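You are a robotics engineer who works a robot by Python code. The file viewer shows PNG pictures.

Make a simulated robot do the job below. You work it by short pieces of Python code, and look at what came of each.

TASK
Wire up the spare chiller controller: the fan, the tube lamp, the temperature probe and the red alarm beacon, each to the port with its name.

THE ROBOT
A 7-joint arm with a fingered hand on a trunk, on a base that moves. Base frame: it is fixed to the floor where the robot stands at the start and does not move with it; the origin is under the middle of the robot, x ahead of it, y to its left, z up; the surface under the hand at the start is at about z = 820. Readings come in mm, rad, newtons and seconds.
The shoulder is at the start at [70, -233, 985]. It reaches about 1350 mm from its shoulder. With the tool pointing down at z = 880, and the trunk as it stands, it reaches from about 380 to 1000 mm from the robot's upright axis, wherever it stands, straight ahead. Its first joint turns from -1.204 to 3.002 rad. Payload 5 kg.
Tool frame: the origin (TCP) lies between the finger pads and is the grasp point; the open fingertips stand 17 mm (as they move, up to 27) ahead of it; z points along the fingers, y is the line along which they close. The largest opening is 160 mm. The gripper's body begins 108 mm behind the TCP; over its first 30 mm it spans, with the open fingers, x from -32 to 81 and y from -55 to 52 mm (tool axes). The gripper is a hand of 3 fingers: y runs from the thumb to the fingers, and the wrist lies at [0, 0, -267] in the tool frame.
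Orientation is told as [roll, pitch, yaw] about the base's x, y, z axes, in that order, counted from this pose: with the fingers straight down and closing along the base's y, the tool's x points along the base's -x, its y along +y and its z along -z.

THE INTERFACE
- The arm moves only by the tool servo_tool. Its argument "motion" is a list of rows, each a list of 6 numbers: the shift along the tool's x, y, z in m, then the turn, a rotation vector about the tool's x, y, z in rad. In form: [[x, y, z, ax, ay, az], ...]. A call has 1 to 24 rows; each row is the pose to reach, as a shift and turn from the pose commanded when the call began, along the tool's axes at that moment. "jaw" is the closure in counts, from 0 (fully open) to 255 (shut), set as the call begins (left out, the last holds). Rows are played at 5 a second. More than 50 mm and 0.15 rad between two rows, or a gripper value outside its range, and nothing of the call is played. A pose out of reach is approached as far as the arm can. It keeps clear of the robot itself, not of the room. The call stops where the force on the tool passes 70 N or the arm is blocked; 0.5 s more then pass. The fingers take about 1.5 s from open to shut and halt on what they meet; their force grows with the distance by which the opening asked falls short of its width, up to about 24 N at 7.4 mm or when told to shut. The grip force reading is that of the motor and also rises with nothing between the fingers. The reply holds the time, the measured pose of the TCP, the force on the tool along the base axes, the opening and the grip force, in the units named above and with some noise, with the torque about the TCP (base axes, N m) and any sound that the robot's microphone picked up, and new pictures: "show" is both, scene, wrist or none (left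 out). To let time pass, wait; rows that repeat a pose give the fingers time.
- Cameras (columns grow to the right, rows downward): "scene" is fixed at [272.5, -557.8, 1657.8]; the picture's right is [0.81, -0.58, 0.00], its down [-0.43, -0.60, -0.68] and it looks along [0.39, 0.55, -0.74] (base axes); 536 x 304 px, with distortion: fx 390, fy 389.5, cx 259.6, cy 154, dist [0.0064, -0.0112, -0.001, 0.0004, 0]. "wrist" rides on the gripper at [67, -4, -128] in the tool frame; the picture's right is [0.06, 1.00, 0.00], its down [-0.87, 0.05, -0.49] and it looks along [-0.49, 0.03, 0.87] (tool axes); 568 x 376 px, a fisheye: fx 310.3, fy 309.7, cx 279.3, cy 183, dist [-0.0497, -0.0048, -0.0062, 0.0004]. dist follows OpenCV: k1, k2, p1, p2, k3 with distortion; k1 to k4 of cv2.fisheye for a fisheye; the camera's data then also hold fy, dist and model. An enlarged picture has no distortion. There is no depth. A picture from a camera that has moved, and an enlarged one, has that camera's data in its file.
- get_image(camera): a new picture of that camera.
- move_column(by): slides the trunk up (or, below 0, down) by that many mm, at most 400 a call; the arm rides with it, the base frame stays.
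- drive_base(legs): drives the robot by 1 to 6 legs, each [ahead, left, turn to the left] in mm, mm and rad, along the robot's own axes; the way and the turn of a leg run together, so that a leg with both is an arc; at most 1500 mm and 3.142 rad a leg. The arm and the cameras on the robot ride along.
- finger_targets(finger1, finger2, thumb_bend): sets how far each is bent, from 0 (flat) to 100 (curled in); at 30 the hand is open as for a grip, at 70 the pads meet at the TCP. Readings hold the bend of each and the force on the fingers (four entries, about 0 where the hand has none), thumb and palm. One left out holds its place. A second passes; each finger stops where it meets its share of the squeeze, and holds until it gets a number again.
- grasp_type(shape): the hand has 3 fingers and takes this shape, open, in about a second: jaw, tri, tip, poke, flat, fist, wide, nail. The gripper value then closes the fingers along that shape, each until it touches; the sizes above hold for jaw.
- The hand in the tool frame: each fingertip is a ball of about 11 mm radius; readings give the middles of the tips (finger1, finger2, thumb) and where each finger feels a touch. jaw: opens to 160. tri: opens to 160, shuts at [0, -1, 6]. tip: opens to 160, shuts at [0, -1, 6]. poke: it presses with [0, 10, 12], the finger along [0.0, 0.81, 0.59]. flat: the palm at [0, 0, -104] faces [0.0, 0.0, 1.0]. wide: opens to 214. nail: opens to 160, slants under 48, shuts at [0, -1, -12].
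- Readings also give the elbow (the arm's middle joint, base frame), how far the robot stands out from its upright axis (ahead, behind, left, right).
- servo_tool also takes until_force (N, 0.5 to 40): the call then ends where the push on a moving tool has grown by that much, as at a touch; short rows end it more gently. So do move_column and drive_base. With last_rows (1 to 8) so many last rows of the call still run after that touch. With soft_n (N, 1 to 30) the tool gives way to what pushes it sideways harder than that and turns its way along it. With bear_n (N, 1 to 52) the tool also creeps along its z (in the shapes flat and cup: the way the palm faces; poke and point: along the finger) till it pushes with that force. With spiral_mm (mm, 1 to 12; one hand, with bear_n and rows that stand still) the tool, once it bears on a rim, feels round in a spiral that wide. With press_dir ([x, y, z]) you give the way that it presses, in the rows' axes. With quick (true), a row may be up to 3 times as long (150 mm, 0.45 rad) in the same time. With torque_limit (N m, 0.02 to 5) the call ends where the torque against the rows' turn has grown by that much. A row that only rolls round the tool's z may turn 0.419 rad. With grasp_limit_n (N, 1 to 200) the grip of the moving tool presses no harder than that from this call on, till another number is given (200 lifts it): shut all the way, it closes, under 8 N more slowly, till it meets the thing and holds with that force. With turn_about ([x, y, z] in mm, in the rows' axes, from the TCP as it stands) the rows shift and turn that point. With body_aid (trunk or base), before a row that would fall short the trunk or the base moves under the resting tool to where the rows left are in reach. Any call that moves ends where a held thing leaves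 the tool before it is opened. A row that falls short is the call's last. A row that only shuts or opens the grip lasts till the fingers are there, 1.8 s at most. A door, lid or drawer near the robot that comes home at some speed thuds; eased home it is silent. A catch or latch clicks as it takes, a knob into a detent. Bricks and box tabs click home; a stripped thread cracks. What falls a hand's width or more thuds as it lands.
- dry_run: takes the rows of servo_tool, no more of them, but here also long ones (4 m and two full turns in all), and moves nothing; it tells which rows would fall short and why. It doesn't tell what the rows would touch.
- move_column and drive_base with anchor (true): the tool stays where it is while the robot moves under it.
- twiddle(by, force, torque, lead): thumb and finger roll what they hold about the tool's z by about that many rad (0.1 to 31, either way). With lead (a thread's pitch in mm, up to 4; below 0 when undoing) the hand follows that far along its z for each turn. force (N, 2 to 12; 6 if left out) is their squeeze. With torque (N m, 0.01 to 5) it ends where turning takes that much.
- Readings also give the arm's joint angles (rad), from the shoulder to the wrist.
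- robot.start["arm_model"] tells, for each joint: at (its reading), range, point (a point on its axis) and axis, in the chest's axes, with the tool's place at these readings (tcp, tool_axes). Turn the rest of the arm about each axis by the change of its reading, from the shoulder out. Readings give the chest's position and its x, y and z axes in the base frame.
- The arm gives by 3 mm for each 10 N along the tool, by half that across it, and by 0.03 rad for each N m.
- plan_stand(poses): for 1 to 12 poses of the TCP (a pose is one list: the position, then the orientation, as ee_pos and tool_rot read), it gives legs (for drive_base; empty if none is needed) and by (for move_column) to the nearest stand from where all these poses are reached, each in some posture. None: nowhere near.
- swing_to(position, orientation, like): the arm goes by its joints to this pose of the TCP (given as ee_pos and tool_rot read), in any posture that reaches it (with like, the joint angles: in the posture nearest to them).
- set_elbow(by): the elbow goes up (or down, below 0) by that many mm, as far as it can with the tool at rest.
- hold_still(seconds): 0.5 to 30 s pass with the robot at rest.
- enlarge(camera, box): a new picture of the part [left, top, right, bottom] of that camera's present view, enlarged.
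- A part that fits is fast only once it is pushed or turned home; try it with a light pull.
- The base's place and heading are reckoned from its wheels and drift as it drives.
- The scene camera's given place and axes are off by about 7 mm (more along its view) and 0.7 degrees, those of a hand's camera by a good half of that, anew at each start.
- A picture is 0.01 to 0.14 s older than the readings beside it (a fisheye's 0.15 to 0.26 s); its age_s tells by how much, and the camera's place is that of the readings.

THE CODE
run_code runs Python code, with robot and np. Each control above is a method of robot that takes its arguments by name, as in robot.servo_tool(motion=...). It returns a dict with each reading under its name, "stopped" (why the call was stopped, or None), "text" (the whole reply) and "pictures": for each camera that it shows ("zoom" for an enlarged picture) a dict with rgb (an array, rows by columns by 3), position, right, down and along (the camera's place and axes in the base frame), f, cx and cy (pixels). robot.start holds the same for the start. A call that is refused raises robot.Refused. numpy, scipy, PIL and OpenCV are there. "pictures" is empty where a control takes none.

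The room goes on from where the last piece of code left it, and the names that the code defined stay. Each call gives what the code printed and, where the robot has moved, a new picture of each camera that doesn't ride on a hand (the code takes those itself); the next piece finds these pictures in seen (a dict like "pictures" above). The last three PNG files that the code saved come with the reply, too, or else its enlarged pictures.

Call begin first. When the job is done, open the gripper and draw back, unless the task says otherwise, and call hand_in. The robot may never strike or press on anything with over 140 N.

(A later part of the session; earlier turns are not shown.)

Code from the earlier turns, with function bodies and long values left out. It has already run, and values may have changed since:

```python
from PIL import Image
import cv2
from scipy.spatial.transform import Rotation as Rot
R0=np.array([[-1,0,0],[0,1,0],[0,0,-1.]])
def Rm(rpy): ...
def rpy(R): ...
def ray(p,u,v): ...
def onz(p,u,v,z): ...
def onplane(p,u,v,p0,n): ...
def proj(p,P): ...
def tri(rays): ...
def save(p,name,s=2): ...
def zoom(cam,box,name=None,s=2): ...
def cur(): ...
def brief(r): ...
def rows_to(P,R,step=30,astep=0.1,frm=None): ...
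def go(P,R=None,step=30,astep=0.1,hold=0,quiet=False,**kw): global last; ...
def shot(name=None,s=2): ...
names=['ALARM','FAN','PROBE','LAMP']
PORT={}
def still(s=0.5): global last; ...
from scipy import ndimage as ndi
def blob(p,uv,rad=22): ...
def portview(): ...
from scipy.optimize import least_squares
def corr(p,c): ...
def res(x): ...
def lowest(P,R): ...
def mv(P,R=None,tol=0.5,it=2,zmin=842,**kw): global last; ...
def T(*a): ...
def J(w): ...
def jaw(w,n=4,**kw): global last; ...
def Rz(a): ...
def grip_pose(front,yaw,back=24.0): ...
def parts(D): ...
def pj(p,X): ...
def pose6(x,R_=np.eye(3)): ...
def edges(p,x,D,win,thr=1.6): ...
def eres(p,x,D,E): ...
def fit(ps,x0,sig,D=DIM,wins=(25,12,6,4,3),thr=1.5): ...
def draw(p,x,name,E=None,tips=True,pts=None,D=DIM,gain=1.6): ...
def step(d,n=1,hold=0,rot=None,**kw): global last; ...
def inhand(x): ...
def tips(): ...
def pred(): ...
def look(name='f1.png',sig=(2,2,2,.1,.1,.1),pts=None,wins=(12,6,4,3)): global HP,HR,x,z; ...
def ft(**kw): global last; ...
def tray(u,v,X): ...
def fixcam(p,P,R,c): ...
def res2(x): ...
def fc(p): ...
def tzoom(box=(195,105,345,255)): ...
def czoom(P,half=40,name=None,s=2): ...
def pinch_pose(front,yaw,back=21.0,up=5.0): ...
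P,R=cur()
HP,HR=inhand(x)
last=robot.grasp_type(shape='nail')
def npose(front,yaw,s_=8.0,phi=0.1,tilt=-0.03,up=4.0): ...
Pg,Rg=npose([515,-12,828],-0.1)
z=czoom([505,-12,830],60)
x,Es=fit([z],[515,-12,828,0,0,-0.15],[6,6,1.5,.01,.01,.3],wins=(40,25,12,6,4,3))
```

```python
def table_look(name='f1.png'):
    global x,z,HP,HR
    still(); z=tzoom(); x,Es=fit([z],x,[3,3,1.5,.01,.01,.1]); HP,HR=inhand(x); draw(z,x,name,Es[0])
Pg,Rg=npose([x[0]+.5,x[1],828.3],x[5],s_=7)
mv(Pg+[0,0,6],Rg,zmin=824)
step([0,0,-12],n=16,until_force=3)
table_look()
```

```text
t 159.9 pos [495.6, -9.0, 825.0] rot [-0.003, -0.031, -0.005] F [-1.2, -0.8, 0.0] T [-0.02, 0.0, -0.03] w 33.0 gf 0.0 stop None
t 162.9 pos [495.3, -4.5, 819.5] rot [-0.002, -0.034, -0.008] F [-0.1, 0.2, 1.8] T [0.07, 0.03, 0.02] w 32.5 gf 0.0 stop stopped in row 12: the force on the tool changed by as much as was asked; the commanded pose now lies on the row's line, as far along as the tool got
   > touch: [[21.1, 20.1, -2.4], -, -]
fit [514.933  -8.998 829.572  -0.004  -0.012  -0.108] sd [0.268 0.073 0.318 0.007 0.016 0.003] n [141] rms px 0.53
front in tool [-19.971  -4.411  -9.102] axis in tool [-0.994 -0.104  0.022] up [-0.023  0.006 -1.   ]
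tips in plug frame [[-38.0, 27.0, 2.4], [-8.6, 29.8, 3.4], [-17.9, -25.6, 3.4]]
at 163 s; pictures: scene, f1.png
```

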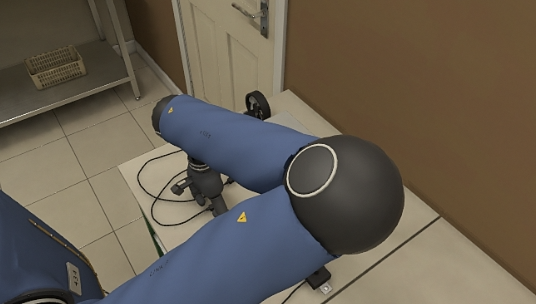

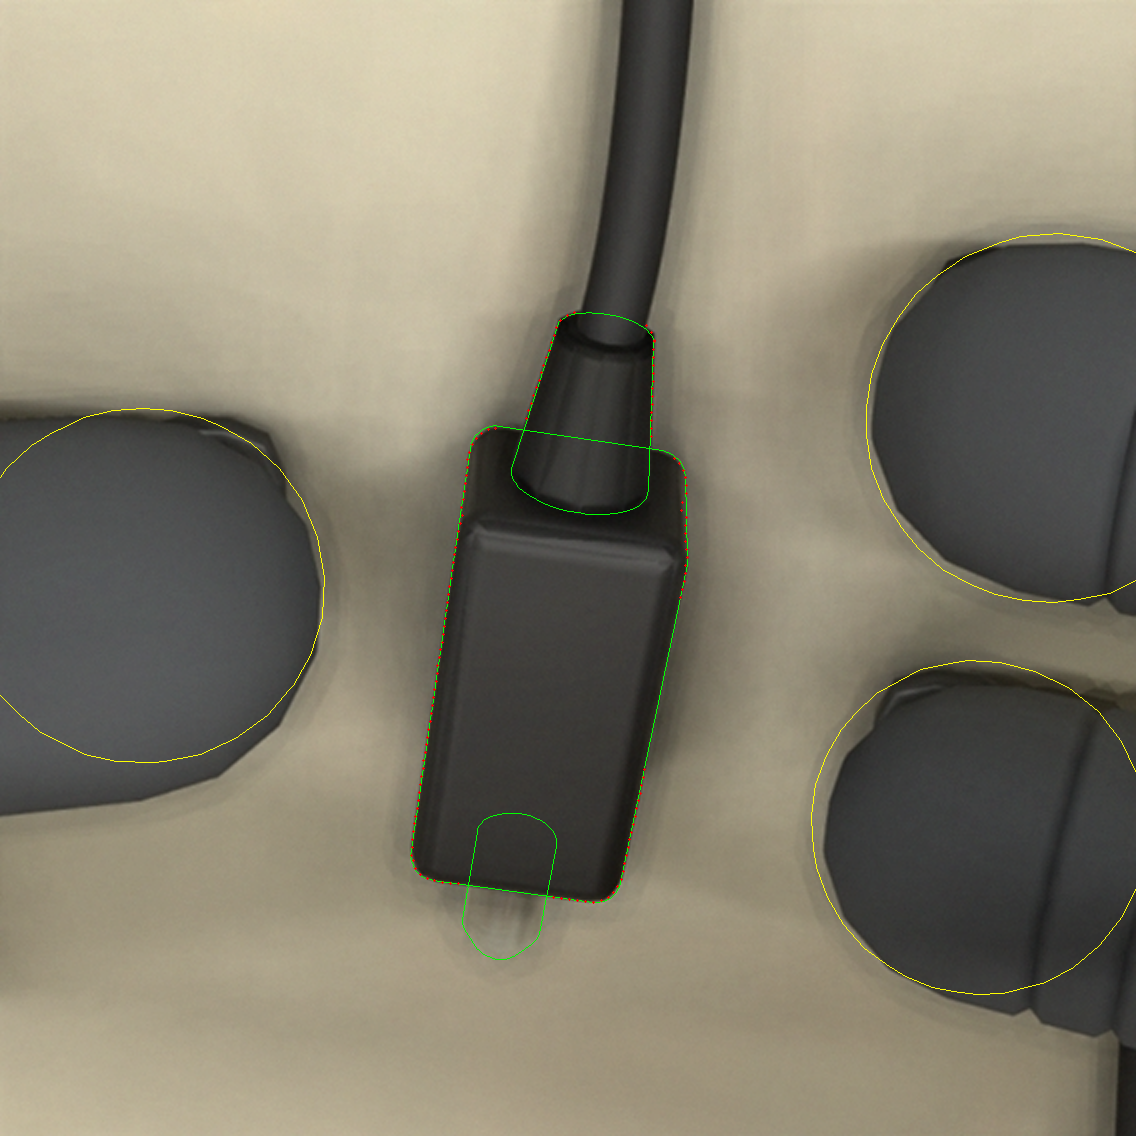

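```python
step([0,-1.2,0],hold=1)
jaw(0,8,grasp_limit_n=5); brief(last)
look('f1.png',wins=(25,12,6,4,3))
step([0,0,12],n=3,hold=1)
look('f2.png')
jaw(0,6,grasp_limit_n=16)
look('f3.png')
```

```text
t 163.8 pos [495.1, -6.4, 819.4] rot [0.002, -0.031, -0.005] F [1.1, 0.4, 4.6] T [0.08, 0.07, -0.04] w 32.6 gf 0.0 stop None
   > touch: [[20.7, 20.6, -0.7], -, -]
w 7.6 gf 5.2 tips [[15.4, 12.5, -11.7], [-14.9, 14.1, -11.3], [-0.6, -16.4, -12.2]] ff [3.5, 2.9, 0.0, 0.0, 5.3, 0.0] touch [[15.5, 7.0, -6.0], [-14.1, 4.0, -11.5], [-1.1, -7.5, -13.2]] F [0.2, 0.6, 2.5]
t 166.2 pos [495.8, -7.2, 818.9] rot [0.001, -0.033, -0.005] F [0.2, 0.6, 2.5] T [0.0, 0.03, -0.04] w 7.6 gf 5.2 stop None
fit [516.421 -10.627 828.621  -0.024  -0.035  -0.117] sd [1.348 0.185 1.19  0.027 0.062 0.006] n [42] rms px 0.56
front in tool [-20.948  -3.314  -9.038] axis in tool [-0.994 -0.112 -0.003] up [-0.001  0.028 -1.   ]
tips in plug frame [[-37.9, 11.6, 3.1], [-8.0, 16.6, 2.8], [-18.7, -15.4, 2.8]]
w 7.6 gf 5.1 ff [3.3, 3.0, 0.0, 0.1, 5.3, 0.1] tips [[15.4, 12.5, -11.7], [-14.9, 14.1, -11.3], [-0.6, -16.4, -12.2]]
t 167.7 pos [496.5, -7.2, 832.0] rot [-0.002, -0.035, -0.008] F [-1.0, 0.3, -0.4] T [-0.03, 0.02, -0.02] w 7.2 gf 5.0 stop None
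   > touch: [[15.2, 3.7, -9.5], [-14.5, 5.0, -12.5], [-1.0, -7.0, -12.5]]
fit [517.254 -10.883 841.415  -0.078  -0.07   -0.127] sd [1.152 0.151 0.971 0.027 0.062 0.005] n [40] rms px 0.4
front in tool [-21.188  -3.546  -9.018] axis in tool [-0.992 -0.119 -0.037] up [ 0.027  0.085 -0.996]
tips in plug frame [[-38.1, 11.7, 3.6], [-8.3, 16.5, 3.9], [-18.8, -15.5, 2.6]]
w 7.2 gf 4.9 ff [1.9, 3.0, 0.0, 0.1, 5.0, 0.0] tips [[15.3, 12.9, -10.2], [-14.9, 14.1, -11.3], [-0.6, -16.4, -12.2]]
w 5.6 gf 16.1 tips [[15.0, 11.4, -12.3], [-15.0, 13.0, -11.3], [-0.5, -15.9, -13.1]] ff [5.5, 8.1, 0.0, 0.0, 14.2, 0.0] touch [[15.3, 3.5, -9.5], [-14.4, 5.4, -12.3], [-1.6, -6.9, -10.0]] F [-0.2, 0.3, 0.3]
fit [517.542 -10.229 841.05   -0.062  -0.074  -0.108] sd [1.193 0.148 1.046 0.025 0.063 0.005] n [39] rms px 0.37
front in tool [-21.459  -2.89   -8.644] axis in tool [-0.994 -0.1   -0.041] up [ 0.034  0.068 -0.997]
tips in plug frame [[-37.5, 10.2, 5.9], [-7.9, 14.9, 4.0], [-19.3, -15.4, 4.3]]
w 5.5 gf 15.8 ff [5.3, 8.1, 0.0, 0.0, 14.2, 0.0] tips [[15.0, 11.4, -12.3], [-15.0, 13.0, -11.3], [-0.5, -15.9, -13.1]]
at 171 s; pictures: scene, f1.png, f2.png, f3.png
```

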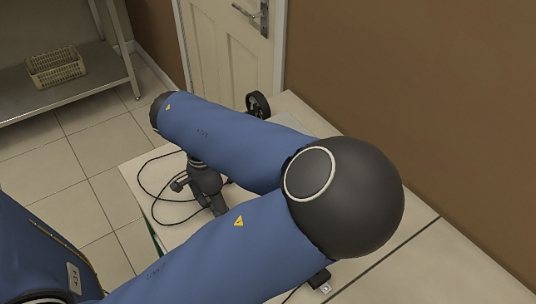

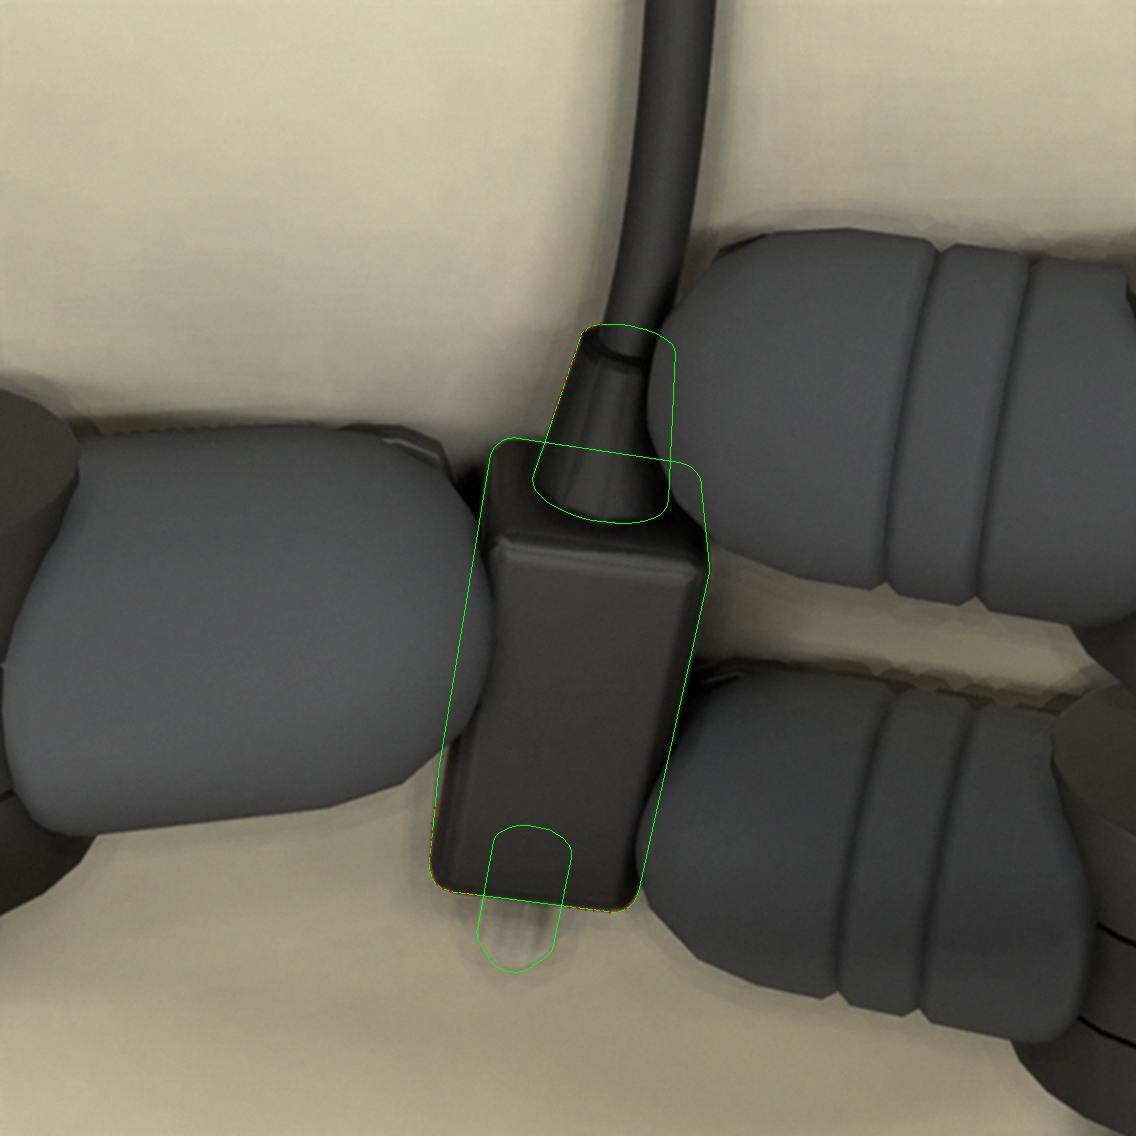

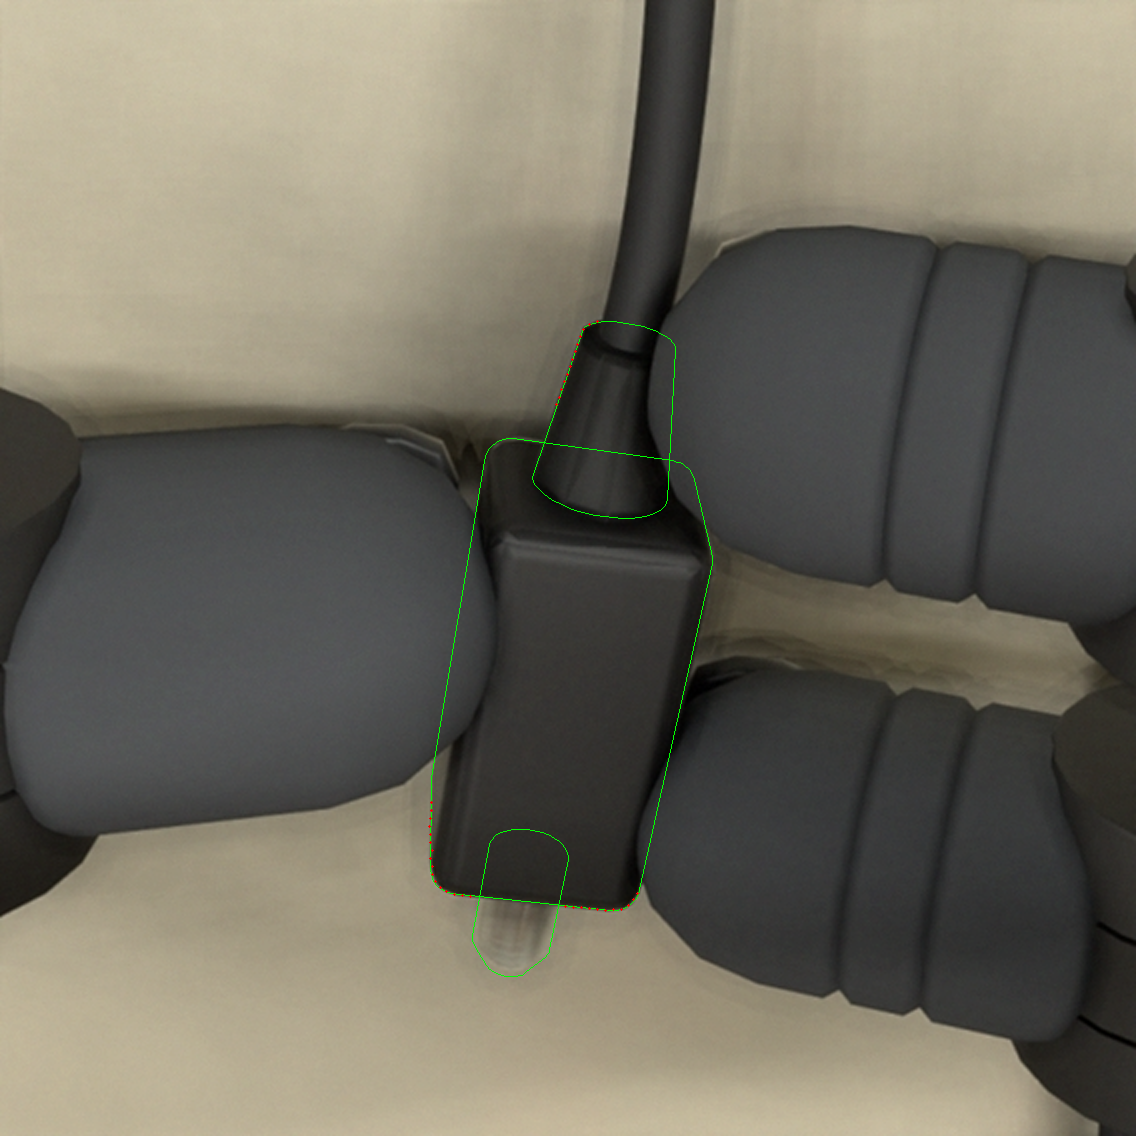

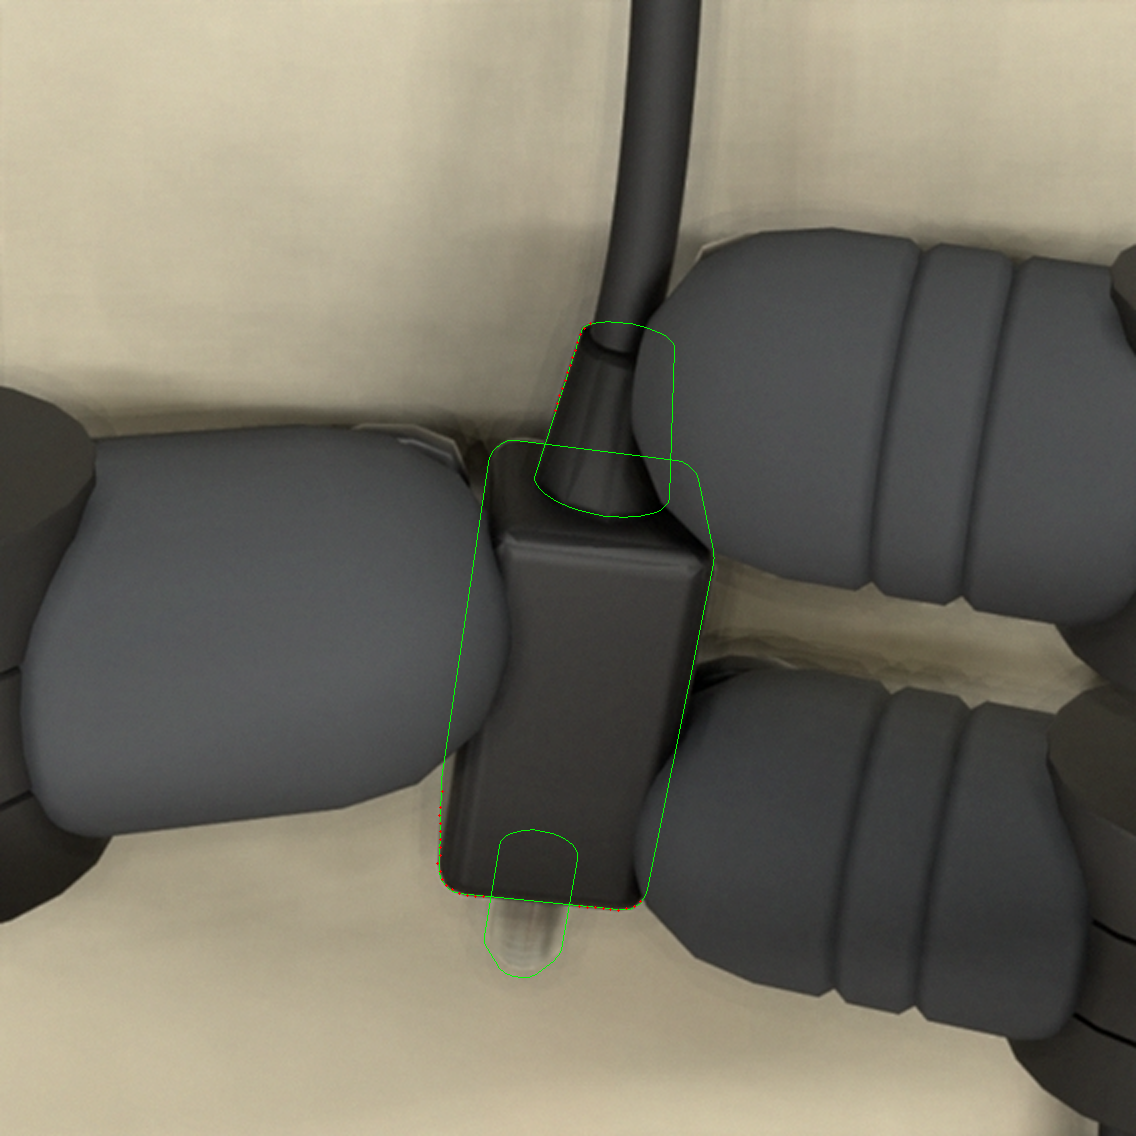

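```python
step([0,0,50],n=5,hold=1)
look('f1.png')
def plug_to(front,yaw=0.,pitch=0.,roll=0.):
    """tool pose that puts the held plug's front face at front, axis at yaw/pitch; roll is the hand's lean about that axis"""
    a=HR[:,0]; up=np.array([0,0,-1.]); up=up-a*(a@up); up/=np.linalg.norm(up)
    H=np.stack([a,np.cross(up,a),up],1)
    R=Rot.from_euler('xyz',[roll,pitch,yaw]).as_matrix()@H.T
    return np.array(front,float)-R@HP,R
PT={n:np.array([716.,PORT[n][1]+1.0,864.]) for n in names}
P,R=plug_to(PT['FAN']+[-60,0,25]); print(P,rpy(R))
mv(P,R,step=15,zmin=845); tips()
P,R=plug_to(PT['FAN']+[-35,0,0]); mv(P,R,step=10,zmin=845)
look('f2.png',pts=[PT['FAN']])
shot('w.png');
```

```text
t 175.8 pos [495.4, -6.4, 880.6] rot [-0.007, -0.03, -0.005] F [0.8, 0.6, -0.9] T [0.03, 0.0, -0.01] w 5.7 gf 16.4 stop None
   > touch: [[14.5, 4.0, -8.6], [-13.8, 4.8, -12.0], [-1.7, -6.9, -10.3]]
fit [516.25   -9.313 890.397  -0.075  -0.076  -0.102] sd [0.401 0.087 0.431 0.014 0.039 0.004] n [73] rms px 0.53
front in tool [-21.054  -2.775  -9.35 ] axis in tool [-0.994 -0.097 -0.045] up [ 0.038  0.075 -0.996]
tips in plug frame [[-37.1, 10.3, 5.4], [-7.5, 14.9, 3.4], [-19.0, -15.3, 3.5]]
w 5.7 gf 16.4 ff [5.2, 8.2, 0.1, 0.1, 13.9, 0.0] tips [[15.0, 11.4, -12.3], [-15.0, 13.0, -11.3], [-0.5, -15.9, -13.1]]
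[634.376 -68.26  880.616] [0.004 0.045 0.097]
t 182.2 pos [633.8, -67.3, 880.6] rot [0.001, 0.047, 0.094] F [-0.9, 0.0, -1.3] T [0.0, -0.05, -0.01] w 5.5 gf 15.5 stop None
w 5.5 gf 15.5 ff [4.8, 8.2, 0.1, 0.0, 13.9, 0.1] tips [[15.0, 11.4, -12.3], [-15.0, 13.0, -11.3], [-0.5, -15.9, -13.1]]
t 185.3 pos [660.1, -68.2, 856.9] rot [0.0, 0.043, 0.101] F [-0.6, 0.1, -0.2] T [-0.02, -0.01, 0.0] w 5.5 gf 15.3 stop None
fit [679.817 -68.438 869.891   0.008   0.016   0.024] sd [0.459 0.084 0.515 0.015 0.036 0.004] n [72] rms px 0.95
front in tool [-19.016  -2.225 -13.821] axis in tool [-0.997 -0.077 -0.027] up [ 0.028 -0.009 -1.   ]
tips in plug frame [[-35.0, 10.9, -0.7], [-5.2, 14.8, -2.5], [-17.4, -15.1, -0.1]]
w 5.5 gf 16.2 ff [4.8, 8.1, 0.0, 0.0, 13.9, 0.0] tips [[15.0, 11.4, -12.3], [-15.0, 13.0, -11.3], [-0.5, -15.9, -13.1]]
at 186 s; pictures: scene, f1.png, f2.png, w.png
```

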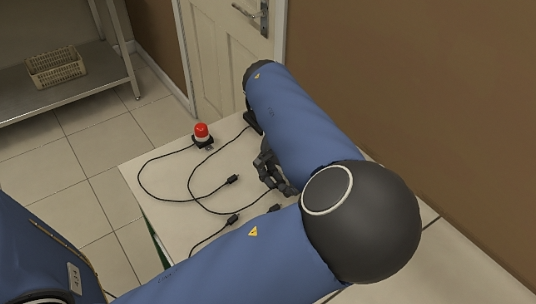

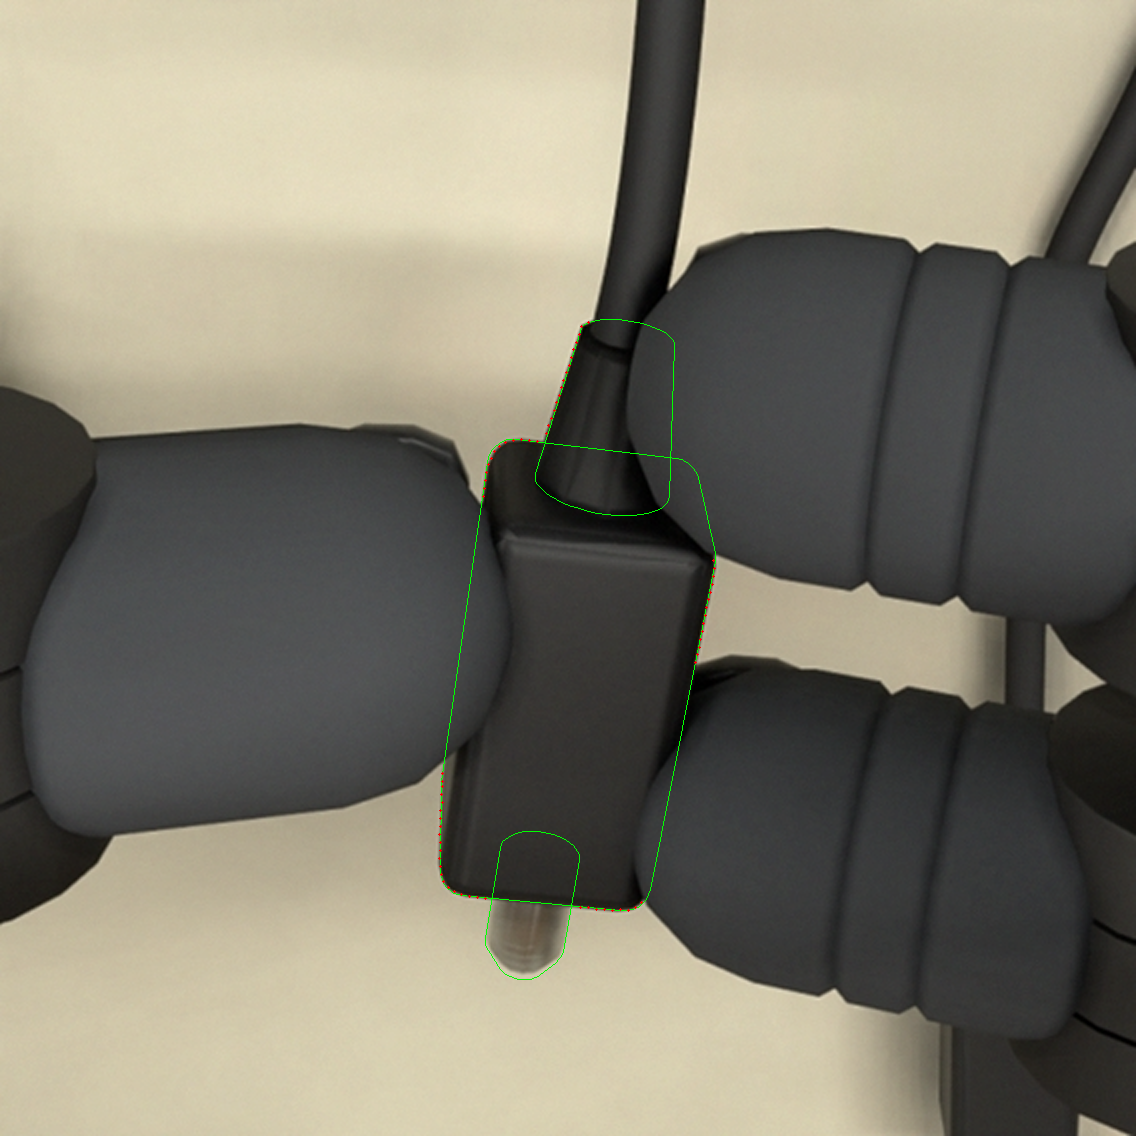

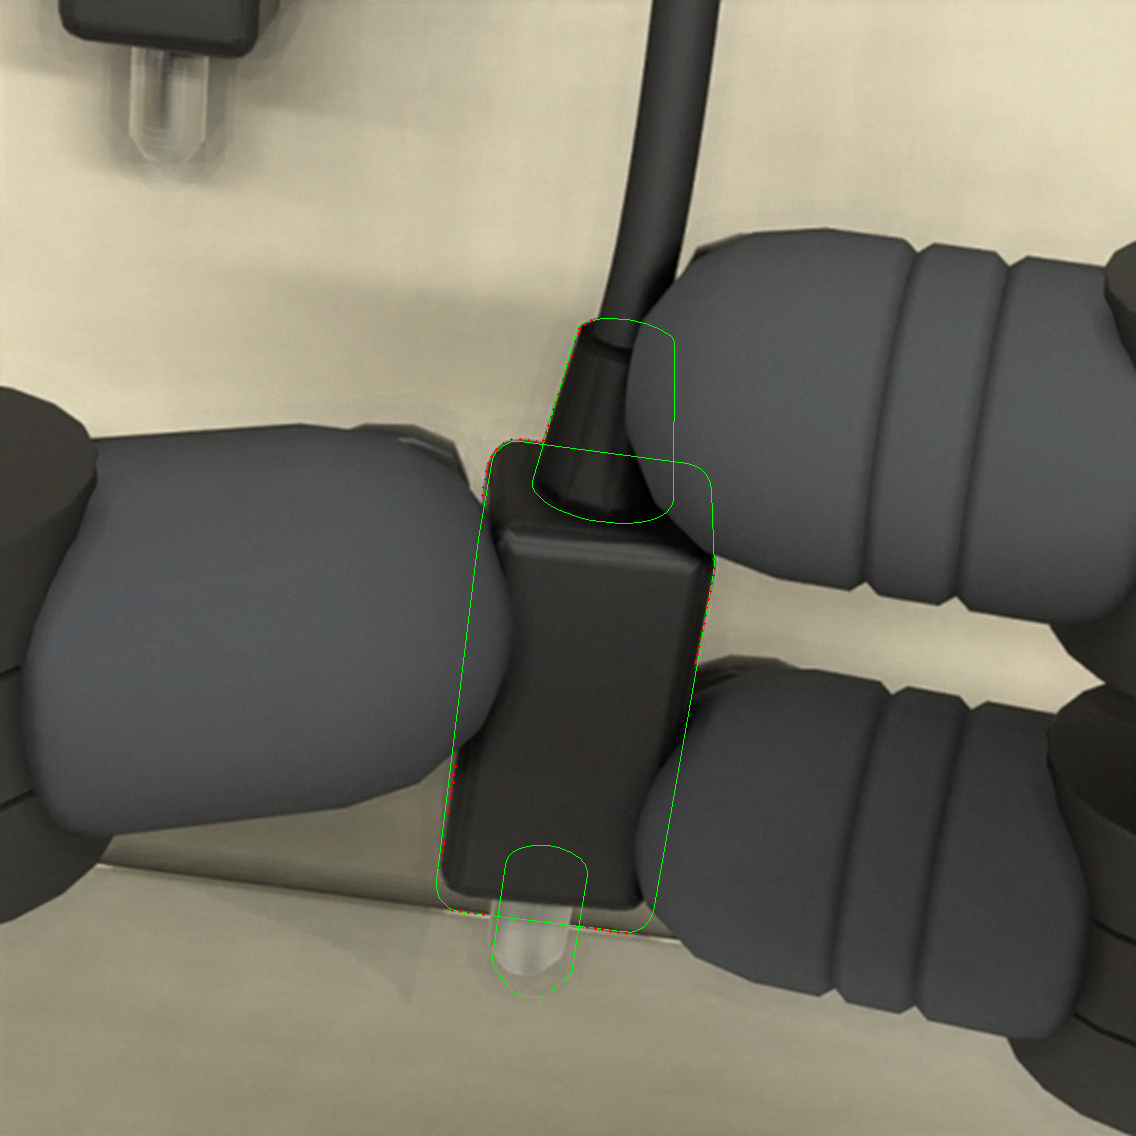

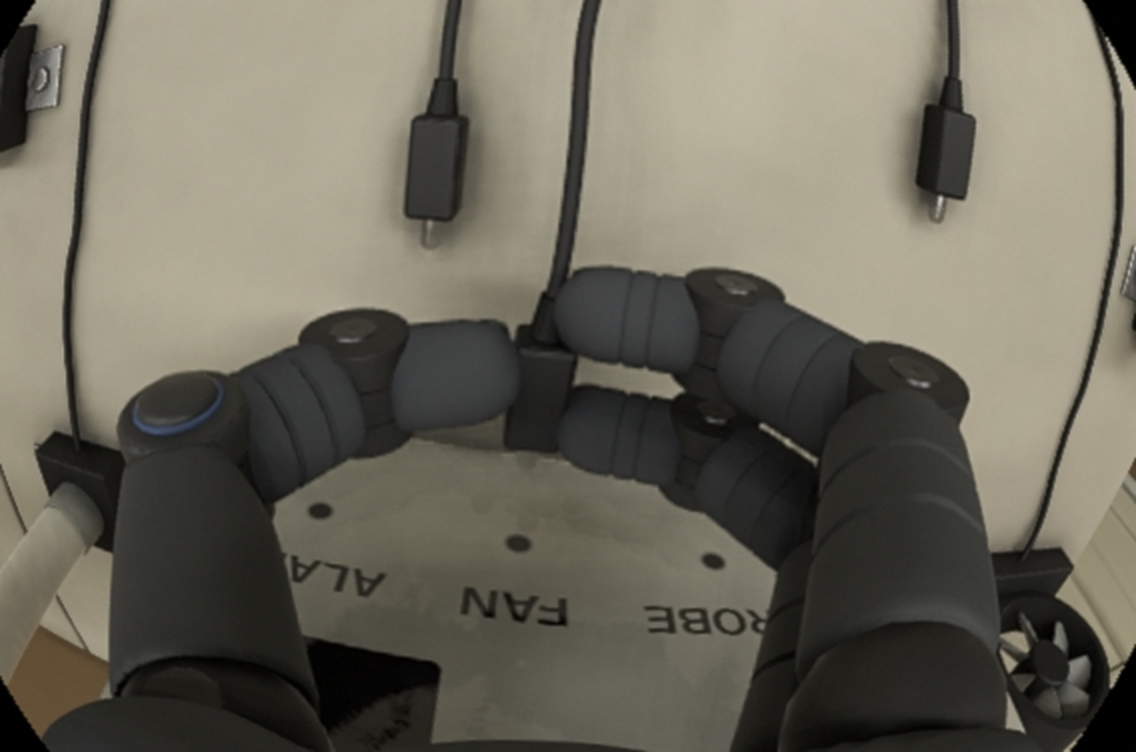

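```python
HP=np.array([-21.05,-2.775,-9.35]); a=np.array([-0.995,-0.097,-0.01]); a/=np.linalg.norm(a); u=np.array([0.0,0.075,-0.996]); u-=a*(a@u); u/=np.linalg.norm(u)
HR=np.stack([a,np.cross(u,a),u],1)
def portfit(use,show='p.png'):
    still(); obs=[]; ims=[]
    for n in use:
        zz=czoom(PT[n],48); q=pj(zz,PT[n])[0]
        c=blob(zz,q,rad=70)
        im=zz['rgb'].copy()
        if c is not None: obs.append((names.index(n),zz,c)); cv2.circle(im,(int(c[0]),int(c[1])),3,(255,0,0),1)
        ims.append(im)
    def f(v):
        r=[pj(zz,v[:3]+np.array([v[3],1,v[4]])*56.57*(k-1))[0]-c for k,zz,c in obs]
        return np.r_[np.concatenate(r)/1.0,v[3]/0.005,v[4]/0.005]
    s=least_squares(f,np.r_[PT['FAN'],0,0],x_scale=[1,1,1,.01,.01])
    print('FAN port at',s.x,'res',s.fun)
    if show: Image.fromarray(np.hstack(ims)).save(show)
    return {n:s.x[:3]+np.array([s.x[3],1,s.x[4]])*56.57*(k-1) for k,n in enumerate(names)}
q=portfit(['ALARM','FAN','PROBE'])
P,R=plug_to(q['FAN']+[-22,0,0]); mv(P,R,step=5,zmin=845)
q=portfit(['ALARM','FAN','PROBE'],'p2.png'); print(pred())
```

```text
FAN port at [714.87  -67.251 868.702  -0.005  -0.006] res [ 0.146 -0.079 -0.201 -0.34   0.084  0.459 -0.906 -1.16 ]
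t 188.8 pos [671.0, -67.1, 859.2] rot [0.003, 0.011, 0.093] F [-0.5, 0.3, 0.2] T [0.0, 0.01, 0.02] w 5.5 gf 15.9 stop None
FAN port at [718.615 -66.38  862.728   0.006   0.005] res [-0.07   0.529  0.077 -0.588  1.15   1.012]
[692.32  -67.927 868.31   -0.073   0.001  -0.004]
at 189 s; pictures: scene, p.png, p2.png
```

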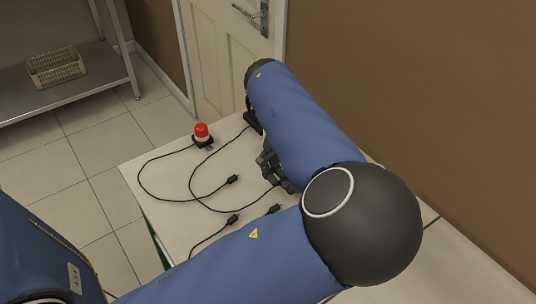

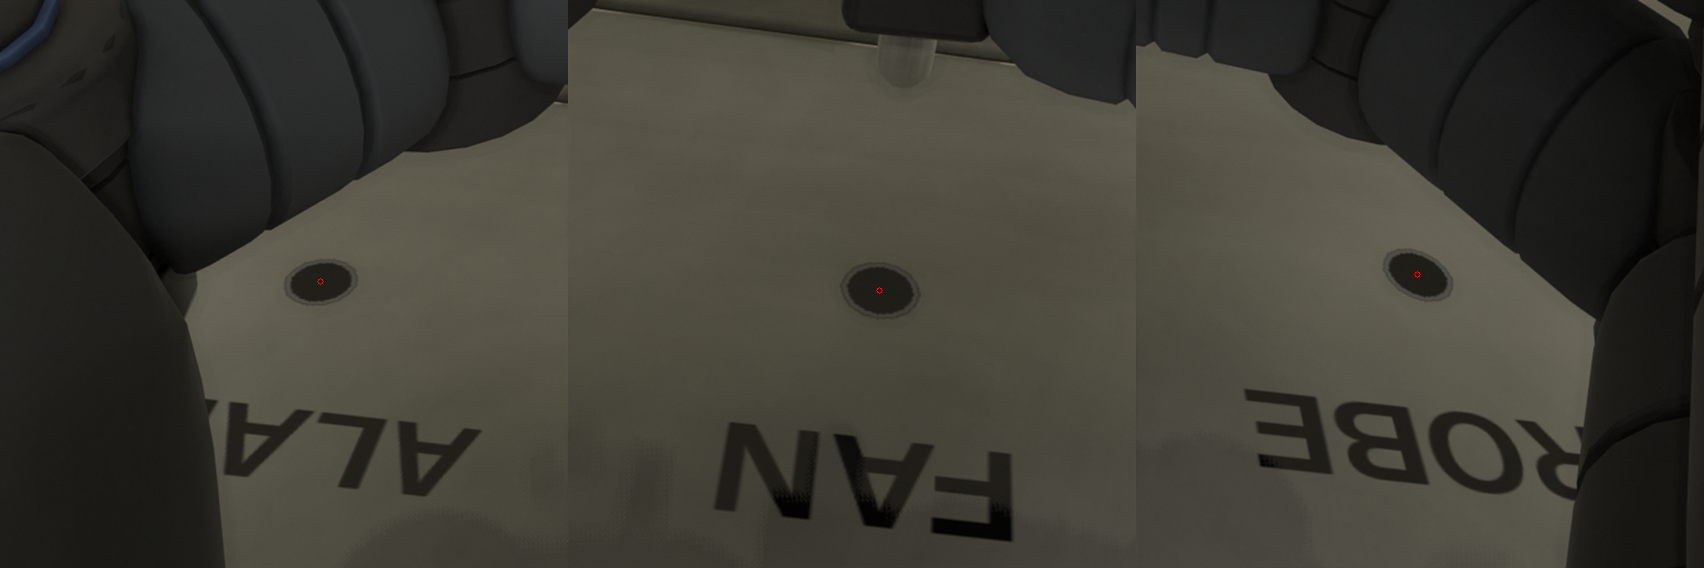

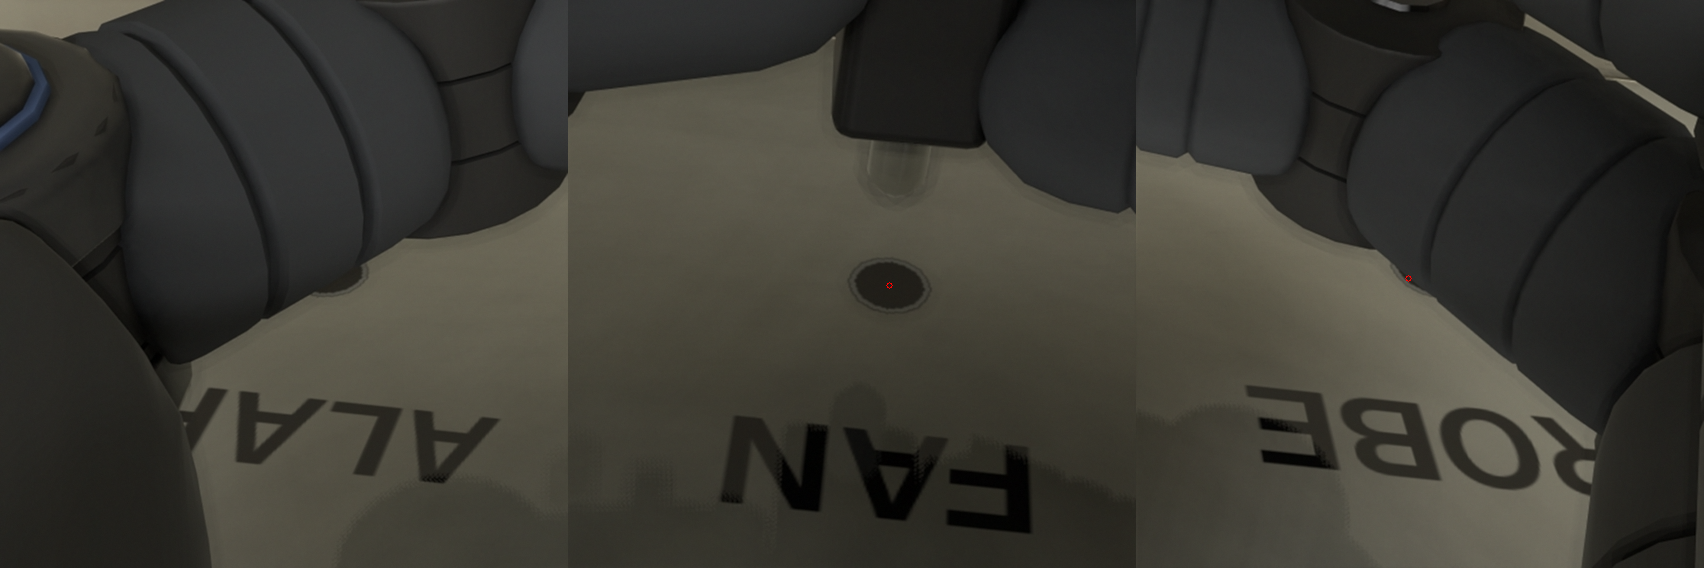

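```python
XF=716.0
def tip():
    p,R=pose6(pred()); return p+R[:,0]*9.3
def align(n,name='a.png'):
    still(); zz=czoom(PT[n]+[-8,0,0],48); q=pj(zz,PT[n])[0]; c=blob(zz,q,rad=60)
    X=onplane(zz,*c,[XF,0,0],[1,0,0]) if c is not None else None
    draw(zz,pred(),name,tips=False,pts=[tip()]+([X] if X is not None else []),gain=2.)
    print('port',X,'tip',tip(),'diff',None if X is None else X-tip(),'F',last['mean force']); return X
X=align('FAN')
d=X-tip(); step([d[0]-6,d[1],d[2]],n=3,hold=2)
X=align('FAN','a2.png')
```

```text
port [716.    -64.129 868.548] tip [701.62  -67.966 868.298] diff [14.38   3.837  0.25 ] F [0.02, 0.07, -0.21]
t 190.9 pos [680.1, -64.5, 858.0] rot [0.003, 0.011, 0.093] F [0.3, 1.3, 0.3] T [0.0, -0.01, 0.03] w 5.5 gf 15.9 stop None
   > touch: [[15.1, 4.2, -9.3], [-13.8, 6.2, -12.2], [-2.7, -7.3, -9.7]]
port [716.    -68.251 865.877] tip [710.72  -65.266 867.098] diff [ 5.28  -2.985 -1.221] F [-0.19, -0.34, -0.12]
at 191 s; pictures: scene, a.png, a2.png
```

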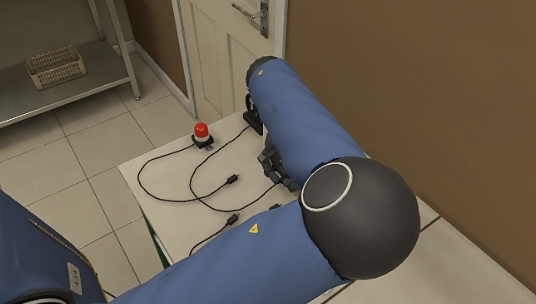

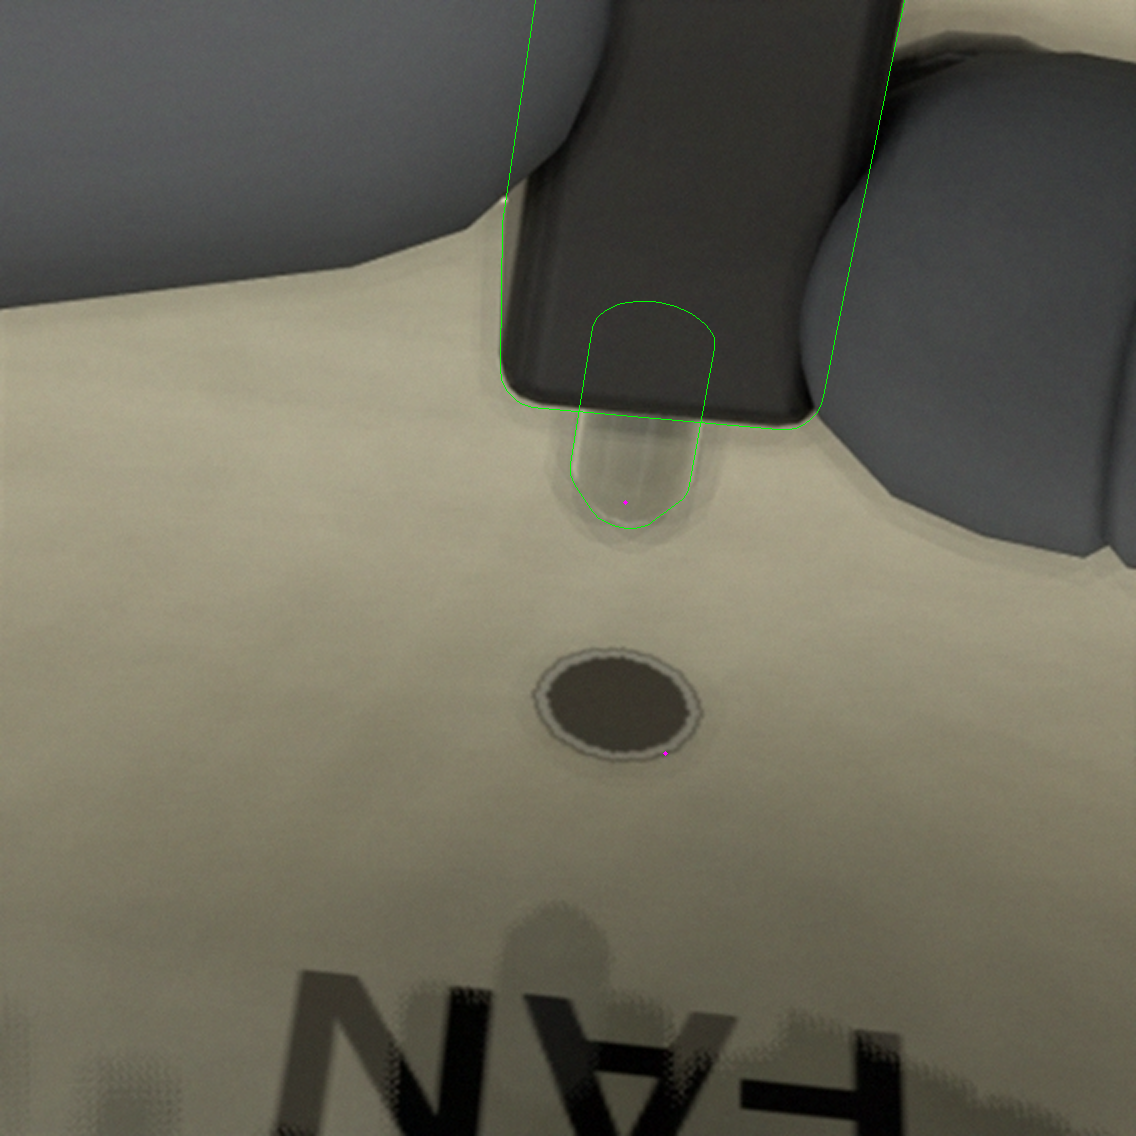

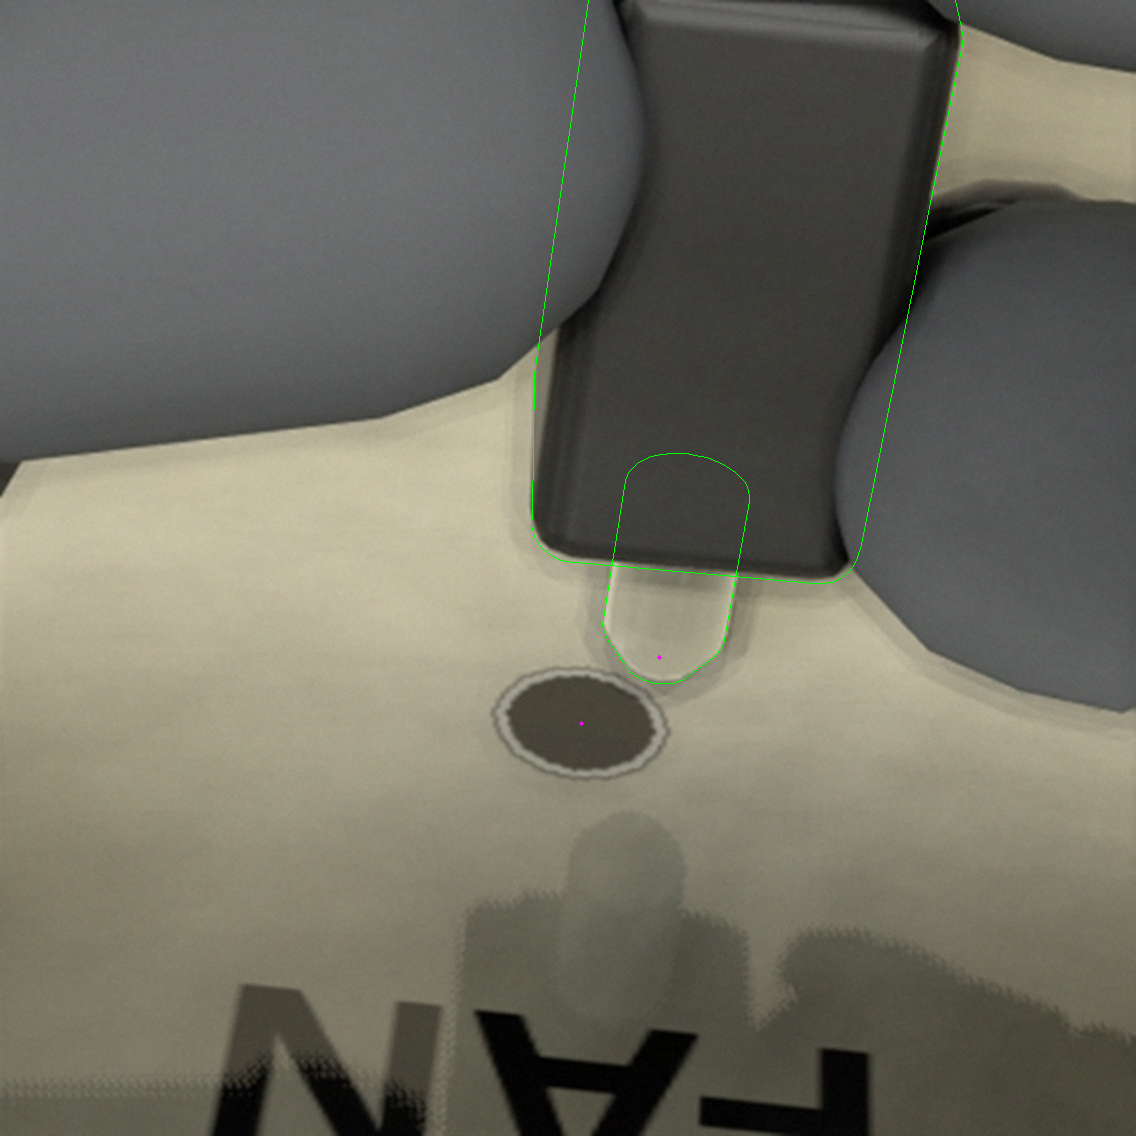

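```python
def blob(p,uv,rad=60):
    g=ndi.gaussian_filter(p['rgb'].astype(float).mean(2),1)
    u,v=int(round(uv[0])),int(round(uv[1]))
    u0,v0=max(0,u-rad),max(0,v-rad)
    s=g[v0:v+rad,u0:u+rad]; bg=np.percentile(s,65)
    m=ndi.binary_opening(s<bg*0.68,iterations=4)
    lab,n=ndi.label(m); best=None
    for i in range(1,n+1):
        m=lab==i
        if m.sum()<300 or m[0].any() or m[-1].any() or m[:,0].any() or m[:,-1].any(): continue
        if best is None or m.sum()>best[0]: best=(m.sum(),ndi.center_of_mass(m))
    return None if best is None else np.array([best[1][1]+u0,best[1][0]+v0])
PT['FAN']=np.array([716,-68.2,866.])
for i in range(3):
    d=X-tip()
    if np.hypot(d[1],d[2])<0.45: break
    step([0,d[1]*.85,d[2]*.85],hold=2); X=align('FAN','a2.png')
```

```text
t 192.1 pos [680.8, -66.0, 857.5] rot [0.003, 0.011, 0.093] F [-0.4, 0.8, 0.3] T [-0.04, 0.0, 0.05] w 5.5 gf 16.2 stop None
   > touch: [[14.4, 4.6, -8.9], [-13.8, 5.7, -12.2], [-1.7, -7.2, -10.3]]
port [716.    -67.384 866.884] tip [711.42  -66.966 866.598] diff [ 4.58  -0.418  0.286] F [-0.2, -0.28, -0.25]
t 193.3 pos [680.9, -66.4, 857.1] rot [0.003, 0.011, 0.093] F [0.4, 0.8, -0.7] T [0.01, -0.02, 0.03] w 5.5 gf 15.9 stop None
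   > touch: [[14.9, 4.2, -9.3], [-13.9, 6.4, -12.4], [-2.1, -7.2, -9.4]]
port [716.    -67.883 866.04 ] tip [710.62  -67.866 866.498] diff [ 5.38  -0.017 -0.458] F [0.24, 0.29, -0.54]
t 194.5 pos [679.5, -67.1, 857.1] rot [0.003, 0.011, 0.093] F [0.5, -0.4, 0.3] T [-0.02, 0.01, 0.02] w 5.5 gf 16.3 stop None
   > touch: [[14.4, 4.3, -8.5], [-14.1, 6.4, -12.2], [-1.6, -6.3, -9.3]]
port [716.    -67.693 865.551] tip [710.12  -67.866 866.198] diff [ 5.88   0.172 -0.647] F [-0.05, 0.18, -0.38]
at 195 s; pictures: scene, a2.png
```

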